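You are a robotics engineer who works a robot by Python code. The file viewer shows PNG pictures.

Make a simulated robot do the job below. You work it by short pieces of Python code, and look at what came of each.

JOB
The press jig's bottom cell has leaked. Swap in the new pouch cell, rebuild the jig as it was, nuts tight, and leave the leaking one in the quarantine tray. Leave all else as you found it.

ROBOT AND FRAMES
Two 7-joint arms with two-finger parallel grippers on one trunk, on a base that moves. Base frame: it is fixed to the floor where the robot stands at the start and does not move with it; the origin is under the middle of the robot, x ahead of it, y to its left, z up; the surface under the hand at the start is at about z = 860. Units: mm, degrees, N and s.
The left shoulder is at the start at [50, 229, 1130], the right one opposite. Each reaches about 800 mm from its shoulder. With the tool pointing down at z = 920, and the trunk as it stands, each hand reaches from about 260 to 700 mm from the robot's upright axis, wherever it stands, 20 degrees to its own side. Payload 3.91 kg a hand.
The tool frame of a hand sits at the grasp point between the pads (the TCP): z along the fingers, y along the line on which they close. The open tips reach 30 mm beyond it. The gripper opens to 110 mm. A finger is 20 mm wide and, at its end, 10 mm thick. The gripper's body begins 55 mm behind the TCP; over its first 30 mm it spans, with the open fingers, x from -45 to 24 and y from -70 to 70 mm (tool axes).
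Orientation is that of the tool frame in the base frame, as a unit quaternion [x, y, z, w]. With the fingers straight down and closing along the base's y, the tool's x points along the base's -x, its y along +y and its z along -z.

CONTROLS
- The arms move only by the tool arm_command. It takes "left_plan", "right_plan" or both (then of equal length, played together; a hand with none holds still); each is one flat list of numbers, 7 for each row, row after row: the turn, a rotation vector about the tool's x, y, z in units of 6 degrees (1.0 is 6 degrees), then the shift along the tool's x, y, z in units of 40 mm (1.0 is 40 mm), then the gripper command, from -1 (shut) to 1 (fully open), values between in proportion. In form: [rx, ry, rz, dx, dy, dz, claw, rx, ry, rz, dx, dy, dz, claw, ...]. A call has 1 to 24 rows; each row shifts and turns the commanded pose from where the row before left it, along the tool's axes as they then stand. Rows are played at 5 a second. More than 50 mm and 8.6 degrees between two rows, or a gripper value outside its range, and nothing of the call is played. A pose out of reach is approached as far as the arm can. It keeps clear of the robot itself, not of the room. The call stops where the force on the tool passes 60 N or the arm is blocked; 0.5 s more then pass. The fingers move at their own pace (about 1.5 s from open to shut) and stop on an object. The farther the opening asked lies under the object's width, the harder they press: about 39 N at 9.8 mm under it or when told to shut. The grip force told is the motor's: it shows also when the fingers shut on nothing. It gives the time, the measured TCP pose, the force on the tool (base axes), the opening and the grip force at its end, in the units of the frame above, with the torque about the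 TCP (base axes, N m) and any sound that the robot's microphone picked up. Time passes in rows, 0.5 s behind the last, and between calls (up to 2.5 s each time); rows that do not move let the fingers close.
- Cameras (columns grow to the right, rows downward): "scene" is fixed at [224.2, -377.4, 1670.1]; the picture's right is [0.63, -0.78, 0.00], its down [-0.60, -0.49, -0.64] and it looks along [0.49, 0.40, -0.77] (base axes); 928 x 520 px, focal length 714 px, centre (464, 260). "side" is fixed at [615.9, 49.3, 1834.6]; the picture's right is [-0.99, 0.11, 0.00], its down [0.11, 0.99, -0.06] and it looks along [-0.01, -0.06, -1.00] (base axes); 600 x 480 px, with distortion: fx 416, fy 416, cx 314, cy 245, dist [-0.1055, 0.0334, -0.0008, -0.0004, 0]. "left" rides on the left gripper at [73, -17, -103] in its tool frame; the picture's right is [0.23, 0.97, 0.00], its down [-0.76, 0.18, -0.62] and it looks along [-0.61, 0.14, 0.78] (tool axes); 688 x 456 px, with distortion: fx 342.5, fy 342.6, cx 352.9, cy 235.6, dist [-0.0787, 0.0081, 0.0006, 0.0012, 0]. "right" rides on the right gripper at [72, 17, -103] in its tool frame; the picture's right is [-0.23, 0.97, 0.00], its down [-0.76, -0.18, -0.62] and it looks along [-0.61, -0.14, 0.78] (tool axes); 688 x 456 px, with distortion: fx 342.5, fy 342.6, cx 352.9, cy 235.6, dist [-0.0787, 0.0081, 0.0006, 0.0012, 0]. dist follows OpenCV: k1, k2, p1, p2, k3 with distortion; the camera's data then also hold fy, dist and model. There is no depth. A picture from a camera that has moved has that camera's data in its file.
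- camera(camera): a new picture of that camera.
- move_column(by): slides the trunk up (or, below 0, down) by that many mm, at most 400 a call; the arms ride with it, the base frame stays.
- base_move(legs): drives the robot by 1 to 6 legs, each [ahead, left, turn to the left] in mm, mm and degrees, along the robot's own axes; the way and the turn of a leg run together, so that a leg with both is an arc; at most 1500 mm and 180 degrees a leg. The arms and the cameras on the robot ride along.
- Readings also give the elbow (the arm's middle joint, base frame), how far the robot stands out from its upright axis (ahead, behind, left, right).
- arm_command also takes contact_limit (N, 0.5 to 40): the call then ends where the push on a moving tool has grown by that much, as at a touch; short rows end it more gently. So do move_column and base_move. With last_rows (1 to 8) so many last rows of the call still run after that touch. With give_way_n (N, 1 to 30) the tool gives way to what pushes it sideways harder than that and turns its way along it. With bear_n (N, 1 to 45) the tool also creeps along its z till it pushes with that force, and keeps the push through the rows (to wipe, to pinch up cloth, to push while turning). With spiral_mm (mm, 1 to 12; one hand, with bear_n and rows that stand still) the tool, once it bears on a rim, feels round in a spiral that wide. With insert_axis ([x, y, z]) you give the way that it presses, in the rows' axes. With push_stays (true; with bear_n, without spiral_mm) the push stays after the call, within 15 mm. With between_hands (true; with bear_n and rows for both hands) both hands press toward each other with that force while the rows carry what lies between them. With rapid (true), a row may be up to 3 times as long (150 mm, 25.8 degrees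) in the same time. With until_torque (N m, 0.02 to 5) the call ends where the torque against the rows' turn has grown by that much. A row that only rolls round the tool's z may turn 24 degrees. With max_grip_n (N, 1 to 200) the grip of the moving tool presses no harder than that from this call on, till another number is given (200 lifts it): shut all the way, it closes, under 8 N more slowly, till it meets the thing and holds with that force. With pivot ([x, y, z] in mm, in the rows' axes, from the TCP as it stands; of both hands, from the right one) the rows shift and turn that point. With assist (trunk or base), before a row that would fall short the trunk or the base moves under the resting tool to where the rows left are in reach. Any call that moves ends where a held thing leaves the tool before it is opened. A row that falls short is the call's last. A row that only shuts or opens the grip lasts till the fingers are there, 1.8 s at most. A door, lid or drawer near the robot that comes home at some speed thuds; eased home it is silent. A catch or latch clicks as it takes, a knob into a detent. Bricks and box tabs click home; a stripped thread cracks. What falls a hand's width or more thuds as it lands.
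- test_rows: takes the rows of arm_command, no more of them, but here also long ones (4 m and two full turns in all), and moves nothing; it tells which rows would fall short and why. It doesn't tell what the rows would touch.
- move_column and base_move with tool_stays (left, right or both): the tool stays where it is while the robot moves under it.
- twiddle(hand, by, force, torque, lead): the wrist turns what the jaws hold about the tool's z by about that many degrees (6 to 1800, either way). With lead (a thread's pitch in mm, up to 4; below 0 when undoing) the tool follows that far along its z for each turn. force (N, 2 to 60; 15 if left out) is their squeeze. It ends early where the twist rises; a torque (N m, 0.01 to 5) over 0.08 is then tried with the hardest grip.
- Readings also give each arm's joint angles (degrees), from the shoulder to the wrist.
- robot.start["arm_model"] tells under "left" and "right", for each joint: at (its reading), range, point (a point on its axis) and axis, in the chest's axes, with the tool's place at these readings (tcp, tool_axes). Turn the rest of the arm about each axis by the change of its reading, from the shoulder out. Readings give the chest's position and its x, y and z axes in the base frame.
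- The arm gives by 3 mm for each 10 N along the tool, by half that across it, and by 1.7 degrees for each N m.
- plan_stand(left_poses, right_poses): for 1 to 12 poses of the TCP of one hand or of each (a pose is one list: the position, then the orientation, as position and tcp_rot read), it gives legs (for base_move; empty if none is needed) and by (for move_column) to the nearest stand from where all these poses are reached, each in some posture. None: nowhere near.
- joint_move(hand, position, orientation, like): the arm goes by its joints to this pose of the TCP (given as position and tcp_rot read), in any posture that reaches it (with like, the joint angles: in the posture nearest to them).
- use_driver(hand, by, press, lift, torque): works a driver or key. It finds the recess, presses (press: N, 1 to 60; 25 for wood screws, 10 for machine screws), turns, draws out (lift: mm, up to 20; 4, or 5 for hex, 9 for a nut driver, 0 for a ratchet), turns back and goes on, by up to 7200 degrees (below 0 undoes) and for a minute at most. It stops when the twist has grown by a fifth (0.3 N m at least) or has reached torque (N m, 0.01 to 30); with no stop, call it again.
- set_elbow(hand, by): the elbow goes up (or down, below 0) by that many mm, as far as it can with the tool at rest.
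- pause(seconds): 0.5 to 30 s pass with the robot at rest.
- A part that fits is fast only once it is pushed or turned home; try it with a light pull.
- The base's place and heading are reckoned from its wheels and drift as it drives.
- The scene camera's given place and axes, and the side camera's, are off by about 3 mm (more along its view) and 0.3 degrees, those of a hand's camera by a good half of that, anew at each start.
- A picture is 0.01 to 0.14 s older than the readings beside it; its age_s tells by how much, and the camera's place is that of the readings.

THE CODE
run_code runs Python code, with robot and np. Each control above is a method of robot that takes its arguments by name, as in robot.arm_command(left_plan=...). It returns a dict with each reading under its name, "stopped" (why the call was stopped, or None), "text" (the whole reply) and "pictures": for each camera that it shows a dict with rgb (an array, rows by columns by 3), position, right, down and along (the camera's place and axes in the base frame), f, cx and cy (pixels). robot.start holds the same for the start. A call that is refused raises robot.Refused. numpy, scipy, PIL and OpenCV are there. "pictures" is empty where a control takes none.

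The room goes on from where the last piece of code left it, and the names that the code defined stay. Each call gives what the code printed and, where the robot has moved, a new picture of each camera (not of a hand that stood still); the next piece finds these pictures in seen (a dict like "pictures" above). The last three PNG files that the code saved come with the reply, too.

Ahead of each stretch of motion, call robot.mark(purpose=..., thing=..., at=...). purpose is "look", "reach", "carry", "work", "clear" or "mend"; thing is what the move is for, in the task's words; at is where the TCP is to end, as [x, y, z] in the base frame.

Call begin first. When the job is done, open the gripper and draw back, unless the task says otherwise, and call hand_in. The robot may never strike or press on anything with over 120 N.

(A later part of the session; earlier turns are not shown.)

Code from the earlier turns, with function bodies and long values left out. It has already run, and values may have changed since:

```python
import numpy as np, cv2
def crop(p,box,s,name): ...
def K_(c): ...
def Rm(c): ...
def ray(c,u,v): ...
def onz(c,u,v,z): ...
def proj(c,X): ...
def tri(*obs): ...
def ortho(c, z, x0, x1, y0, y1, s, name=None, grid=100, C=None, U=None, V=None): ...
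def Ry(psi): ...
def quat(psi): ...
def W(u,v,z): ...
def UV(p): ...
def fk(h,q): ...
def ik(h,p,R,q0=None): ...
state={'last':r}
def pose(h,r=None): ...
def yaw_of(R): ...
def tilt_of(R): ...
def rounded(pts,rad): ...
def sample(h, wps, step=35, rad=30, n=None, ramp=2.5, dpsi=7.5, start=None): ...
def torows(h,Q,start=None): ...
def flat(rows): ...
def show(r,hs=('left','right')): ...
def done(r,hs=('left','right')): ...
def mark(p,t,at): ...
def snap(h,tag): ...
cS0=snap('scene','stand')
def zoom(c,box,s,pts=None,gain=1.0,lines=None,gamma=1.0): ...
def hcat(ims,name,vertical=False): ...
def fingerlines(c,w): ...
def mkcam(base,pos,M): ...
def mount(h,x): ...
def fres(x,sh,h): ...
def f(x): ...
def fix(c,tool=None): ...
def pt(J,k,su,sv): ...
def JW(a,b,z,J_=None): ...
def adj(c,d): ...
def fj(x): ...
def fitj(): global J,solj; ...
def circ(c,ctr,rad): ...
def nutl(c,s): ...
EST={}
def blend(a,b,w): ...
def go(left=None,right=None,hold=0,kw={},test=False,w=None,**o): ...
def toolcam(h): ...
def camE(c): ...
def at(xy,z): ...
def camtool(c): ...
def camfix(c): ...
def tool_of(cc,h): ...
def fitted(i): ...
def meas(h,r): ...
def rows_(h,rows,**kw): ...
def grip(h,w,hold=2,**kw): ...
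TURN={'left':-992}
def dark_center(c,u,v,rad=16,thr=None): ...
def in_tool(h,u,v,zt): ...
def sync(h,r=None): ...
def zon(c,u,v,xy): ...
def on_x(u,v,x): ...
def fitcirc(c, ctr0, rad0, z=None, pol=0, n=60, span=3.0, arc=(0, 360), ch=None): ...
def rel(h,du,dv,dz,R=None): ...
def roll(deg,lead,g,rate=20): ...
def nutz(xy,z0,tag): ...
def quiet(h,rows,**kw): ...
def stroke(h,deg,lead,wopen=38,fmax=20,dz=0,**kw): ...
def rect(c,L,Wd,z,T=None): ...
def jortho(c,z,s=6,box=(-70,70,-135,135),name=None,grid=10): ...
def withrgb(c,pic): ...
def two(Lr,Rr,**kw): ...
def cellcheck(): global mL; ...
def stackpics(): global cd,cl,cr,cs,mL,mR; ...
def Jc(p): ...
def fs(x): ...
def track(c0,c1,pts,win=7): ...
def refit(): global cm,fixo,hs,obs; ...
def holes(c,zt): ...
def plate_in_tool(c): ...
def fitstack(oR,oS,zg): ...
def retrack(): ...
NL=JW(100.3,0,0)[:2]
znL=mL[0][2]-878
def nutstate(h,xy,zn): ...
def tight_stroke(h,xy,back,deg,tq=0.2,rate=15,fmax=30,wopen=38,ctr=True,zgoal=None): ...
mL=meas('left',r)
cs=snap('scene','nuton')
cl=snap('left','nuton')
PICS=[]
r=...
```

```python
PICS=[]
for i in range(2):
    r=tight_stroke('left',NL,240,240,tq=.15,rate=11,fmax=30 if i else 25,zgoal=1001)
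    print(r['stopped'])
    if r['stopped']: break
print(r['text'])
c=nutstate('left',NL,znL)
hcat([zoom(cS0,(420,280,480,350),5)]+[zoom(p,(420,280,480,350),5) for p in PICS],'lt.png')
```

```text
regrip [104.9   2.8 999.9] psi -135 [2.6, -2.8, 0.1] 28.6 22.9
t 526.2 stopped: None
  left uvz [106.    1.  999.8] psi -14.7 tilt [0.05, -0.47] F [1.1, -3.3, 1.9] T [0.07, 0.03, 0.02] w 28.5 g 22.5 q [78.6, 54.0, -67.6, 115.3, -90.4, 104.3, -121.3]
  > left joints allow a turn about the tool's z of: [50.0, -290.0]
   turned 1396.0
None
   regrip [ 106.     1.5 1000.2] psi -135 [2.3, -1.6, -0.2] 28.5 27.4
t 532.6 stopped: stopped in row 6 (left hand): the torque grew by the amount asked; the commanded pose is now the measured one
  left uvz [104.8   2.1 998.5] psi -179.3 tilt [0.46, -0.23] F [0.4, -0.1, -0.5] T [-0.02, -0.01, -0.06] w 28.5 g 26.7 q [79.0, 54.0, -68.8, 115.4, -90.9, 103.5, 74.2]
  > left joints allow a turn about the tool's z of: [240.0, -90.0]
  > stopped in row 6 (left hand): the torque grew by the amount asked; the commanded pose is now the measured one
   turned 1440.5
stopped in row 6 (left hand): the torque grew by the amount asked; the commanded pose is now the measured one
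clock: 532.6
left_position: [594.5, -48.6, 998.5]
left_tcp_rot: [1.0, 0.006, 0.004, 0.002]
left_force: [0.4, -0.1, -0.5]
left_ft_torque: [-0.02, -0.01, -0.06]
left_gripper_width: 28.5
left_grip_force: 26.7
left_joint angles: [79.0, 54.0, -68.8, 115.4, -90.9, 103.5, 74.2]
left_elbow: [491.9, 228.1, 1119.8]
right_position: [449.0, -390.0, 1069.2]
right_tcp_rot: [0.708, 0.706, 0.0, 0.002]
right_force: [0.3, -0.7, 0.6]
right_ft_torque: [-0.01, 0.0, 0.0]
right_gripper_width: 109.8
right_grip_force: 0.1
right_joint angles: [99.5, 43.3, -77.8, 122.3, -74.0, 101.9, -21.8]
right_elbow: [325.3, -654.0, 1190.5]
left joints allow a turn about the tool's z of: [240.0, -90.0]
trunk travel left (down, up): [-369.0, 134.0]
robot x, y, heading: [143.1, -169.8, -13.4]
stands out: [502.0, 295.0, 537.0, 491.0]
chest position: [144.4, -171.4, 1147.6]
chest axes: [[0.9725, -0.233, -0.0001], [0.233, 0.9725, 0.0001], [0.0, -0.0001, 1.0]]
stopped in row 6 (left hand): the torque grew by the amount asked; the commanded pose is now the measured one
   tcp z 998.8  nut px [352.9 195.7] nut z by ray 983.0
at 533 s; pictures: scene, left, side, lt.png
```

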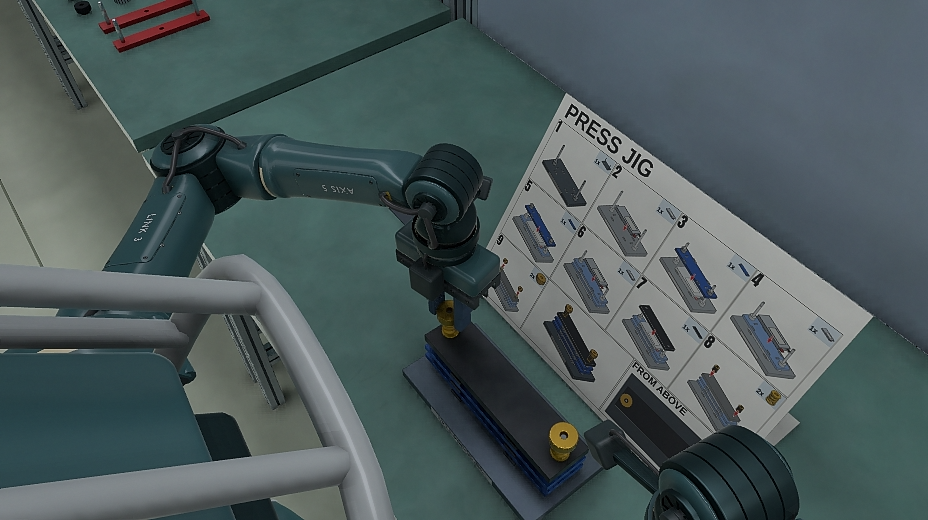

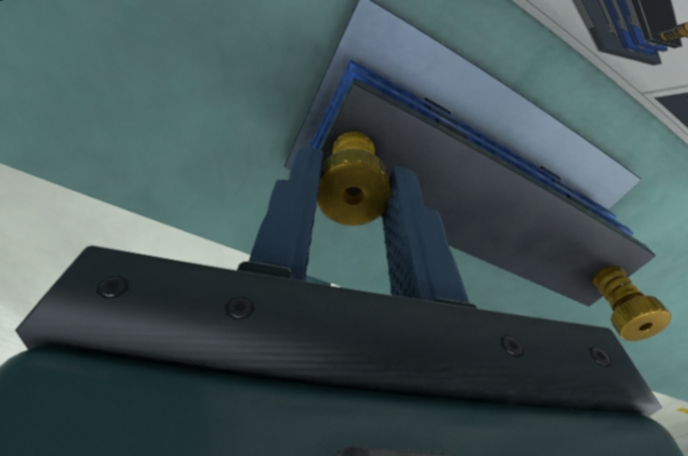

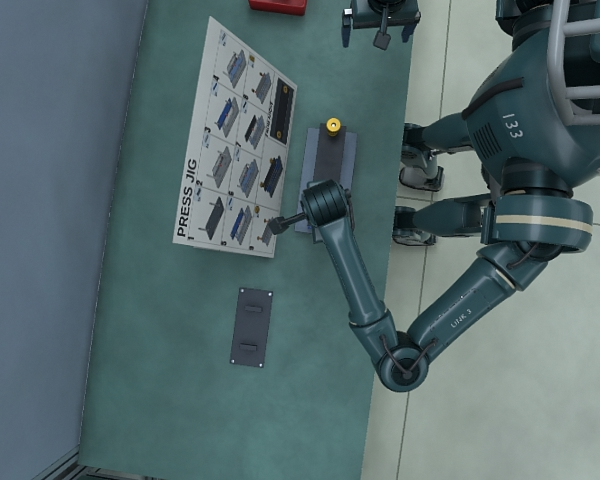

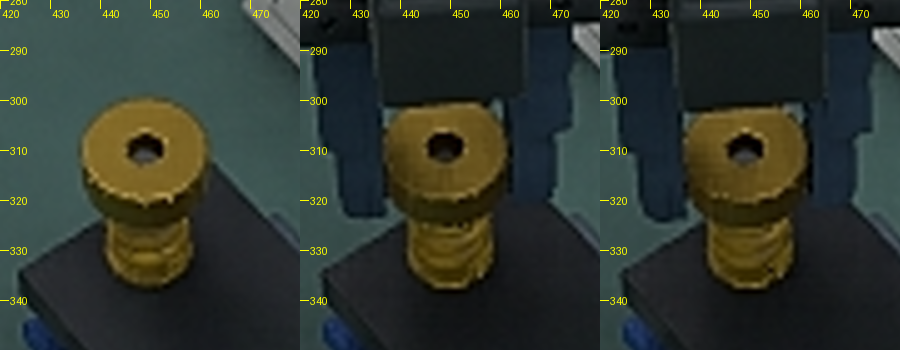

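```python
y0=state['last']['left_joint angles'][6]
r=rows_('left',[[0]*6+[-1]]+[[0,0,4/6,0,0,0,-1]]*16+[[0]*6+[-1]],until_torque=.32,max_grip_n=35)
TURN['left']+=abs(r['left_joint angles'][6]-y0);print(TURN)
print(r['text'])
```

```text
t 537.9 stopped: None
  left uvz [104.7   2.  998.3] psi 116.8 tilt [0.27, -0.44] F [-1.3, -1.9, -0.3] T [-0.14, 0.17, 0.14] w 28.5 g 30.9 q [78.3, 54.1, -68.1, 115.5, -91.1, 103.6, 10.3]
  > left joints allow a turn about the tool's z of: [180.0, -160.0]
{'left': 1504.4, 'right': 1504.6000000000004}
clock: 537.9
left_position: [594.4, -48.7, 998.3]
left_tcp_rot: [0.852, -0.524, 0.004, 0.002]
left_force: [-1.3, -1.9, -0.3]
left_ft_torque: [-0.14, 0.17, 0.14]
left_gripper_width: 28.5
left_grip_force: 30.9
left_joint angles: [78.3, 54.1, -68.1, 115.5, -91.1, 103.6, 10.3]
left_elbow: [490.2, 226.5, 1114.9]
right_position: [448.9, -390.1, 1069.2]
right_tcp_rot: [0.708, 0.706, 0.0, 0.002]
right_force: [0.2, -0.6, -0.8]
right_ft_torque: [-0.01, -0.04, 0.01]
right_gripper_width: 109.8
right_grip_force: 0.1
right_joint angles: [99.4, 43.3, -77.8, 122.3, -74.0, 101.9, -21.8]
right_elbow: [325.3, -654.0, 1190.5]
left joints allow a turn about the tool's z of: [180.0, -160.0]
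trunk travel left (down, up): [-369.0, 134.0]
robot x, y, heading: [143.2, -169.8, -13.4]
stands out: [494.0, 295.0, 537.0, 491.0]
chest position: [144.2, -171.5, 1147.7]
chest axes: [[0.9725, -0.2331, 0.0002], [0.2331, 0.9725, 0.0002], [-0.0002, -0.0001, 1.0]]
at 538 s; pictures: scene, left, side
```

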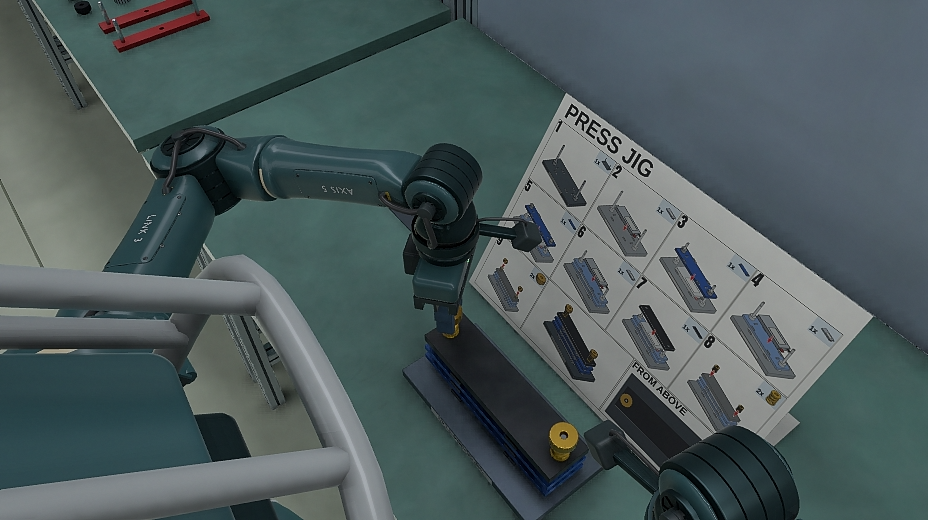

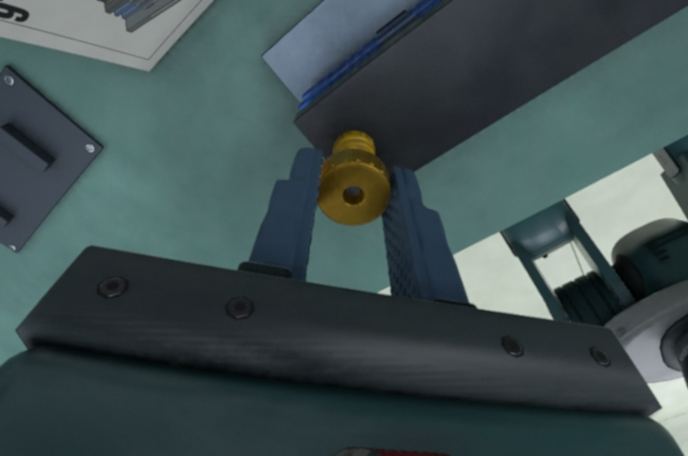

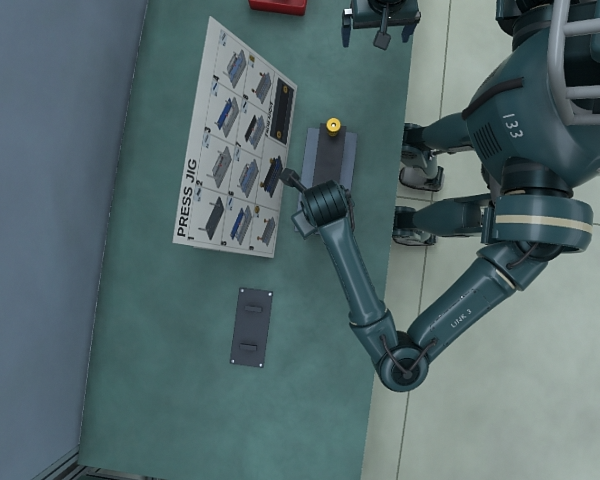

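```python
cA=snap('left','a')
y0=state['last']['left_joint angles'][6]
r=rows_('left',[[0,0,4/6,0,0,0,-1]]*10+[[0]*6+[-1]]*2,until_torque=.17,max_grip_n=35)
TURN['left']+=abs(r['left_joint angles'][6]-y0);print(TURN)
print(r['text'])
cB=snap('left','b')
hcat([zoom(p,(300,120,410,240),5,gamma=.7) for p in (cA,cB)],'lt.png')
```

```text
t 538.8 stopped: stopped in row 3 (left hand): the torque grew by the amount asked; the commanded pose is now the measured one
  left uvz [104.8   2.  998.3] psi 113.2 tilt [0.16, -0.38] F [0.1, -0.4, 0.1] T [0.02, 0.02, -0.25] w 28.5 g 30.6 q [78.1, 54.0, -67.9, 115.5, -91.1, 103.7, 6.7]
  > left joints allow a turn about the tool's z of: [180.0, -160.0]
  > stopped in row 3 (left hand): the torque grew by the amount asked; the commanded pose is now the measured one
{'left': 1508.0, 'right': 1504.6000000000004}
clock: 538.8
left_position: [594.4, -48.6, 998.3]
left_tcp_rot: [0.835, -0.551, 0.003, 0.002]
left_force: [0.1, -0.4, 0.1]
left_ft_torque: [0.02, 0.02, -0.25]
left_gripper_width: 28.5
left_grip_force: 30.6
left_joint angles: [78.1, 54.0, -67.9, 115.5, -91.1, 103.7, 6.7]
left_elbow: [492.5, 227.6, 1112.5]
right_position: [449.1, -390.0, 1069.2]
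right_tcp_rot: [0.708, 0.706, 0.0, 0.002]
right_force: [-0.6, -0.1, -0.3]
right_ft_torque: [0.01, -0.01, 0.01]
right_gripper_width: 109.8
right_grip_force: 0.0
right_joint angles: [99.5, 43.3, -77.8, 122.3, -74.0, 101.9, -21.8]
right_elbow: [325.3, -654.0, 1190.5]
left joints allow a turn about the tool's z of: [180.0, -160.0]
trunk travel left (down, up): [-368.0, 135.0]
robot x, y, heading: [143.2, -169.8, -13.4]
stands out: [491.0, 295.0, 537.0, 491.0]
chest position: [144.4, -171.4, 1147.7]
chest axes: [[0.9725, -0.2331, 0.0], [0.2331, 0.9725, 0.0], [0.0, 0.0, 1.0]]
stopped in row 3 (left hand): the torque grew by the amount asked; the commanded pose is now the measured one
at 539 s; pictures: scene, left, side, lt.png
```

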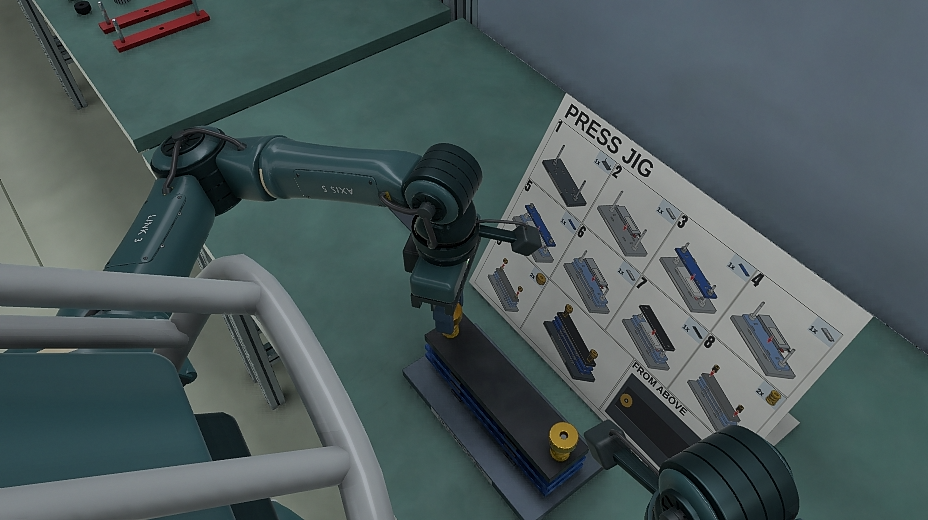

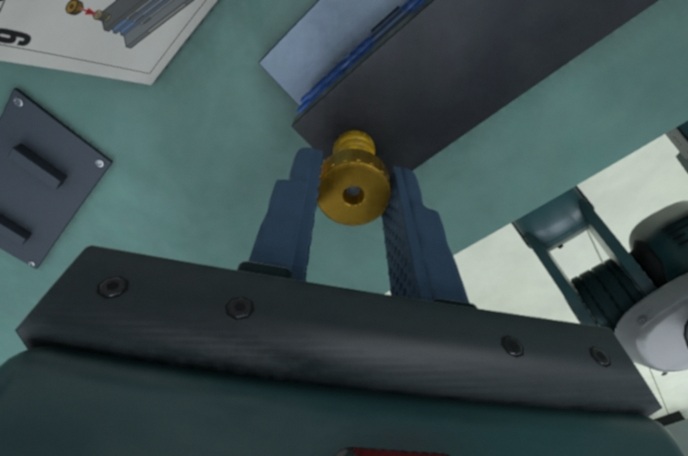

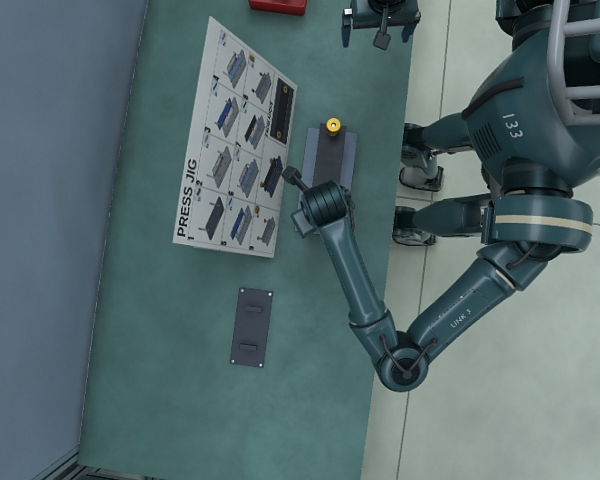

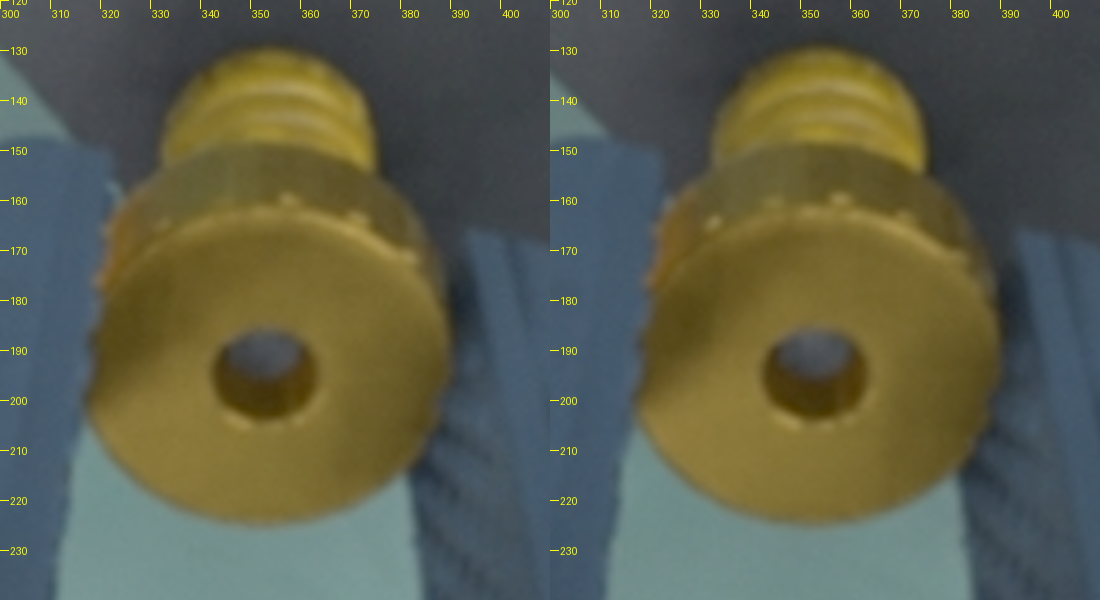

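```python
goal=W(260,-60,1070)
print(goal, UV(pose('left')[0]))
```

```text
[ 570.4  116.8 1070. ] [104.8   2.  998.3]
at 539 s; pictures: none, as the robot has not moved
```

```python
mark('clear','left nut',[float(x) for x in goal])
grip('left',46,hold=0,max_grip_n=200)
EST['left']=meas('left',state['last'])
r=go(left=[(W(105,1,1052),113,60),(goal,90,110)],hold=1)
cF=snap('scene','final');cFs=snap('side','final')
hcat([zoom(cS0,(390,280,620,520),3),zoom(cF,(390,280,620,520),3)],'fin.png')
```

```text
t 539.6 stopped: None
  left uvz [104.8   2.  998.3] psi 113.9 tilt [0.2, -0.54] F [-0.3, -1.3, 0.4] T [-0.01, 0.01, 0.02] w 46.2 g 0.0 q [78.1, 54.0, -67.9, 115.5, -91.1, 103.7, 7.3]
  > left joints allow a turn about the tool's z of: [180.0, -160.0]
t 541.8 stopped: None
  left uvz [ 260.1  -60.4 1070. ] psi 89.9 tilt [0.16, -0.16] F [0.2, -0.2, 0.7] T [0.02, -0.06, 0.0] w 109.7 g 0.0 q [92.4, 81.8, -68.2, 116.8, -78.2, 111.0, -39.3]
  > left joints allow a turn about the tool's z of: [130.0, -210.0]
   left rows 10 meas-target [ 1.  -1.   0.2] tcp-target [ 0.1 -0.4  0. ] rot [-0.2, -0.04, -0.08]
at 542 s; pictures: scene, left, side, fin.png
```

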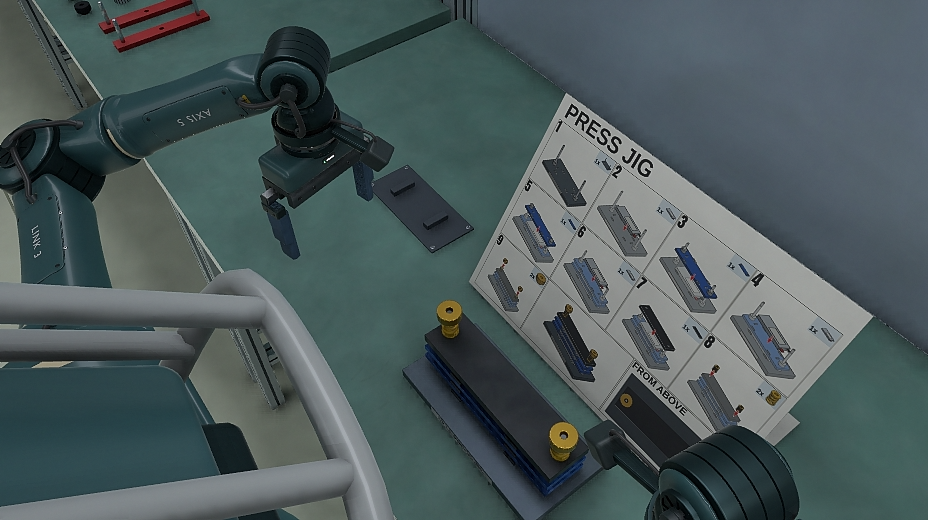

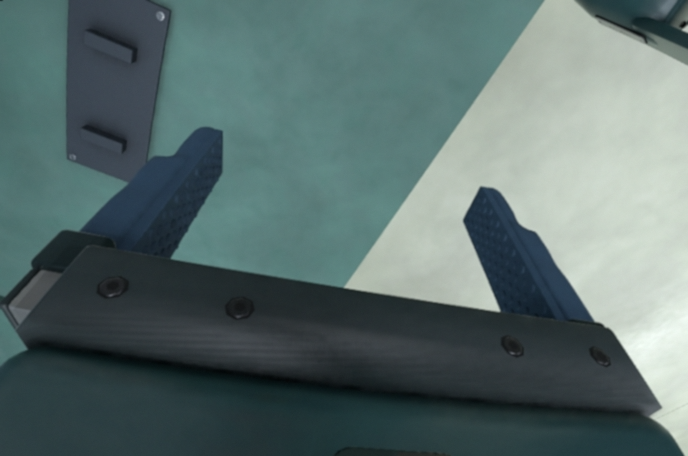

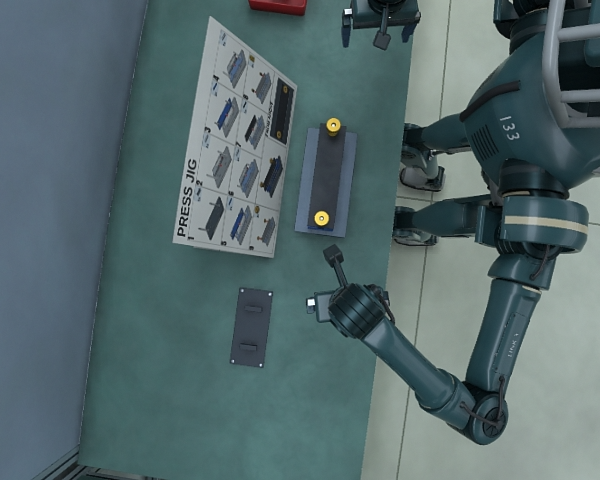

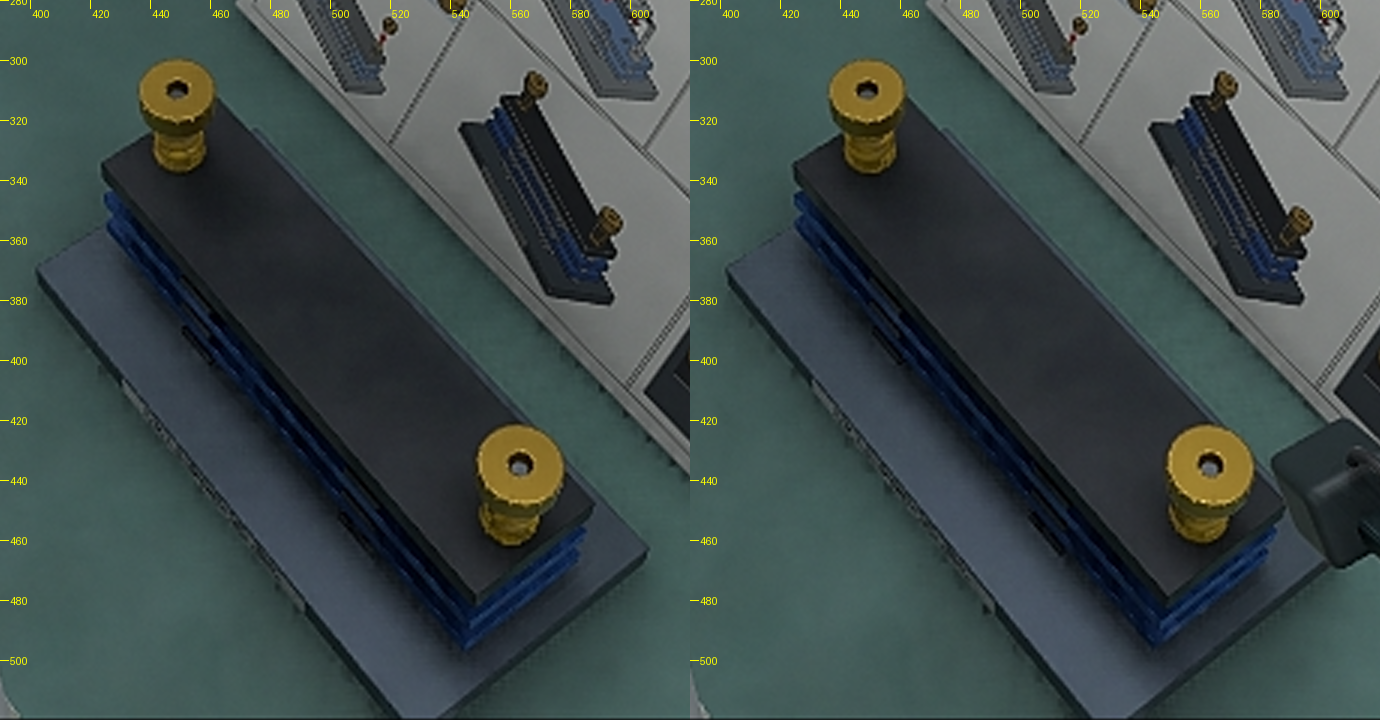

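```python
from PIL import Image
s0=robot.start['pictures']
cr=snap('right','final')
a=np.hstack([s0['side']['rgb'],cFs['rgb']])
Image.fromarray(a).save('cmp_side.png')
Image.fromarray(np.vstack([s0['scene']['rgb'],cF['rgb']])).save('cmp_scene.png')
Image.fromarray(cr['rgb']).save('r_final.png')
```

```text
at 542 s; pictures: cmp_side.png, cmp_scene.png, r_final.png
```

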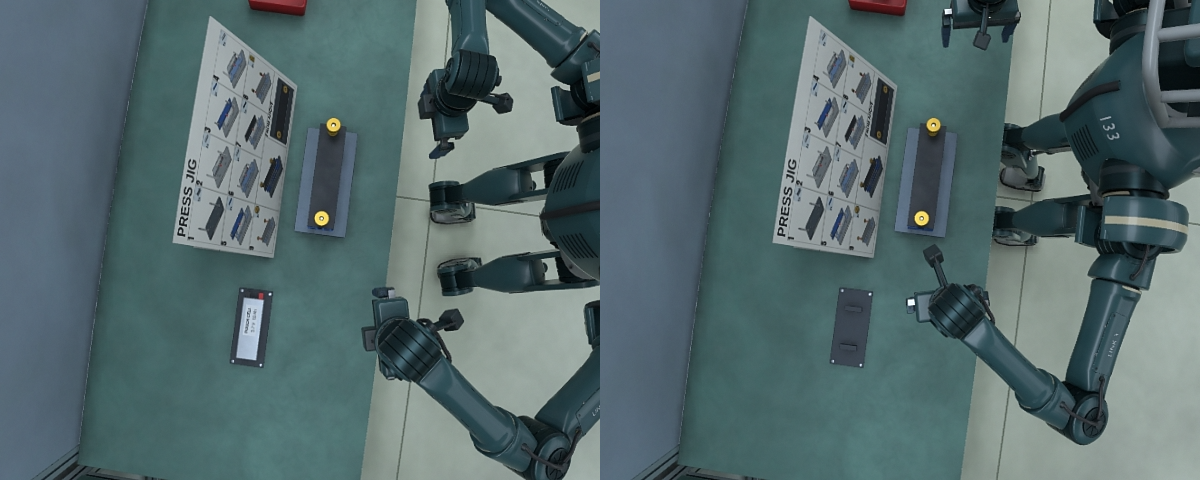

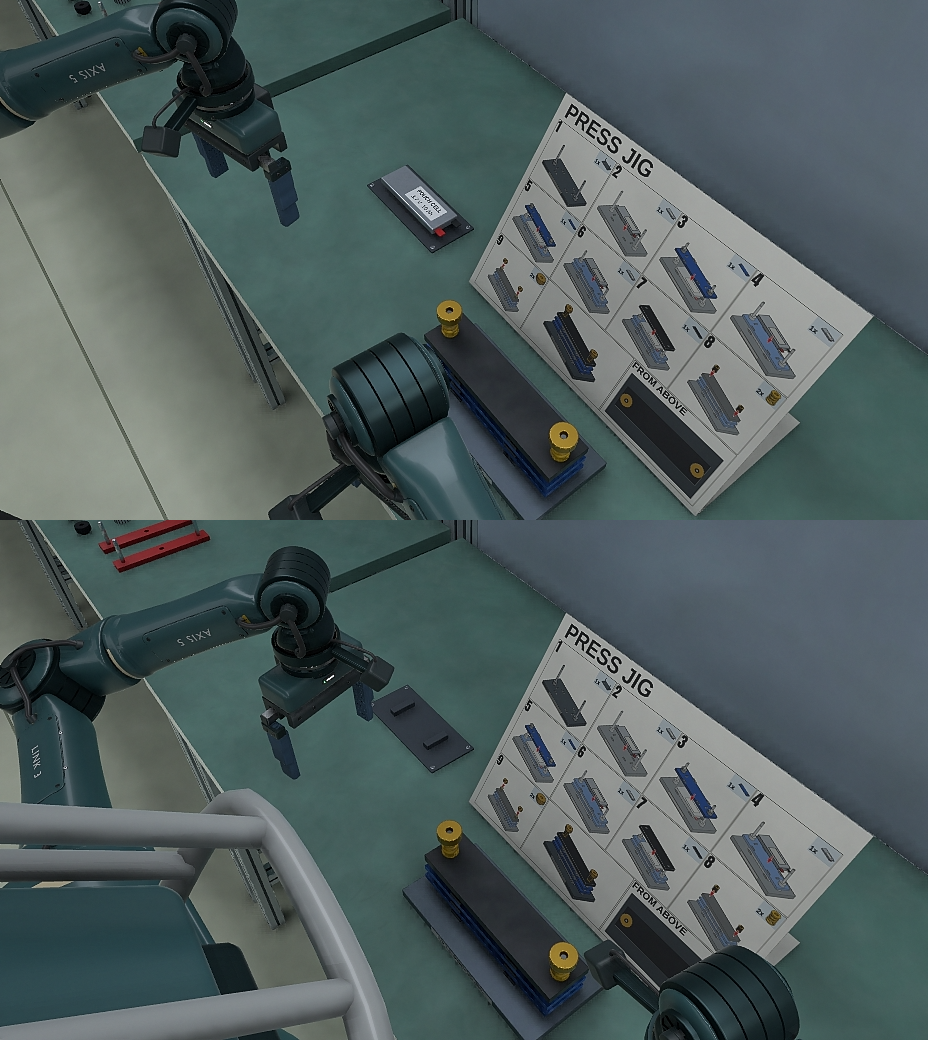

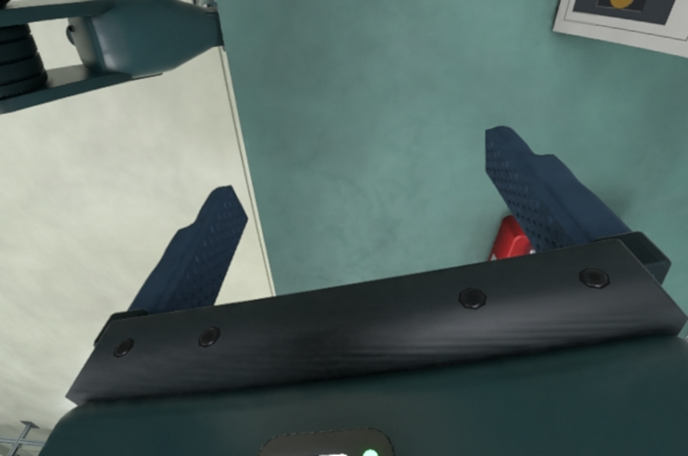

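Request:
hand_in()

```text
Handed in.
```

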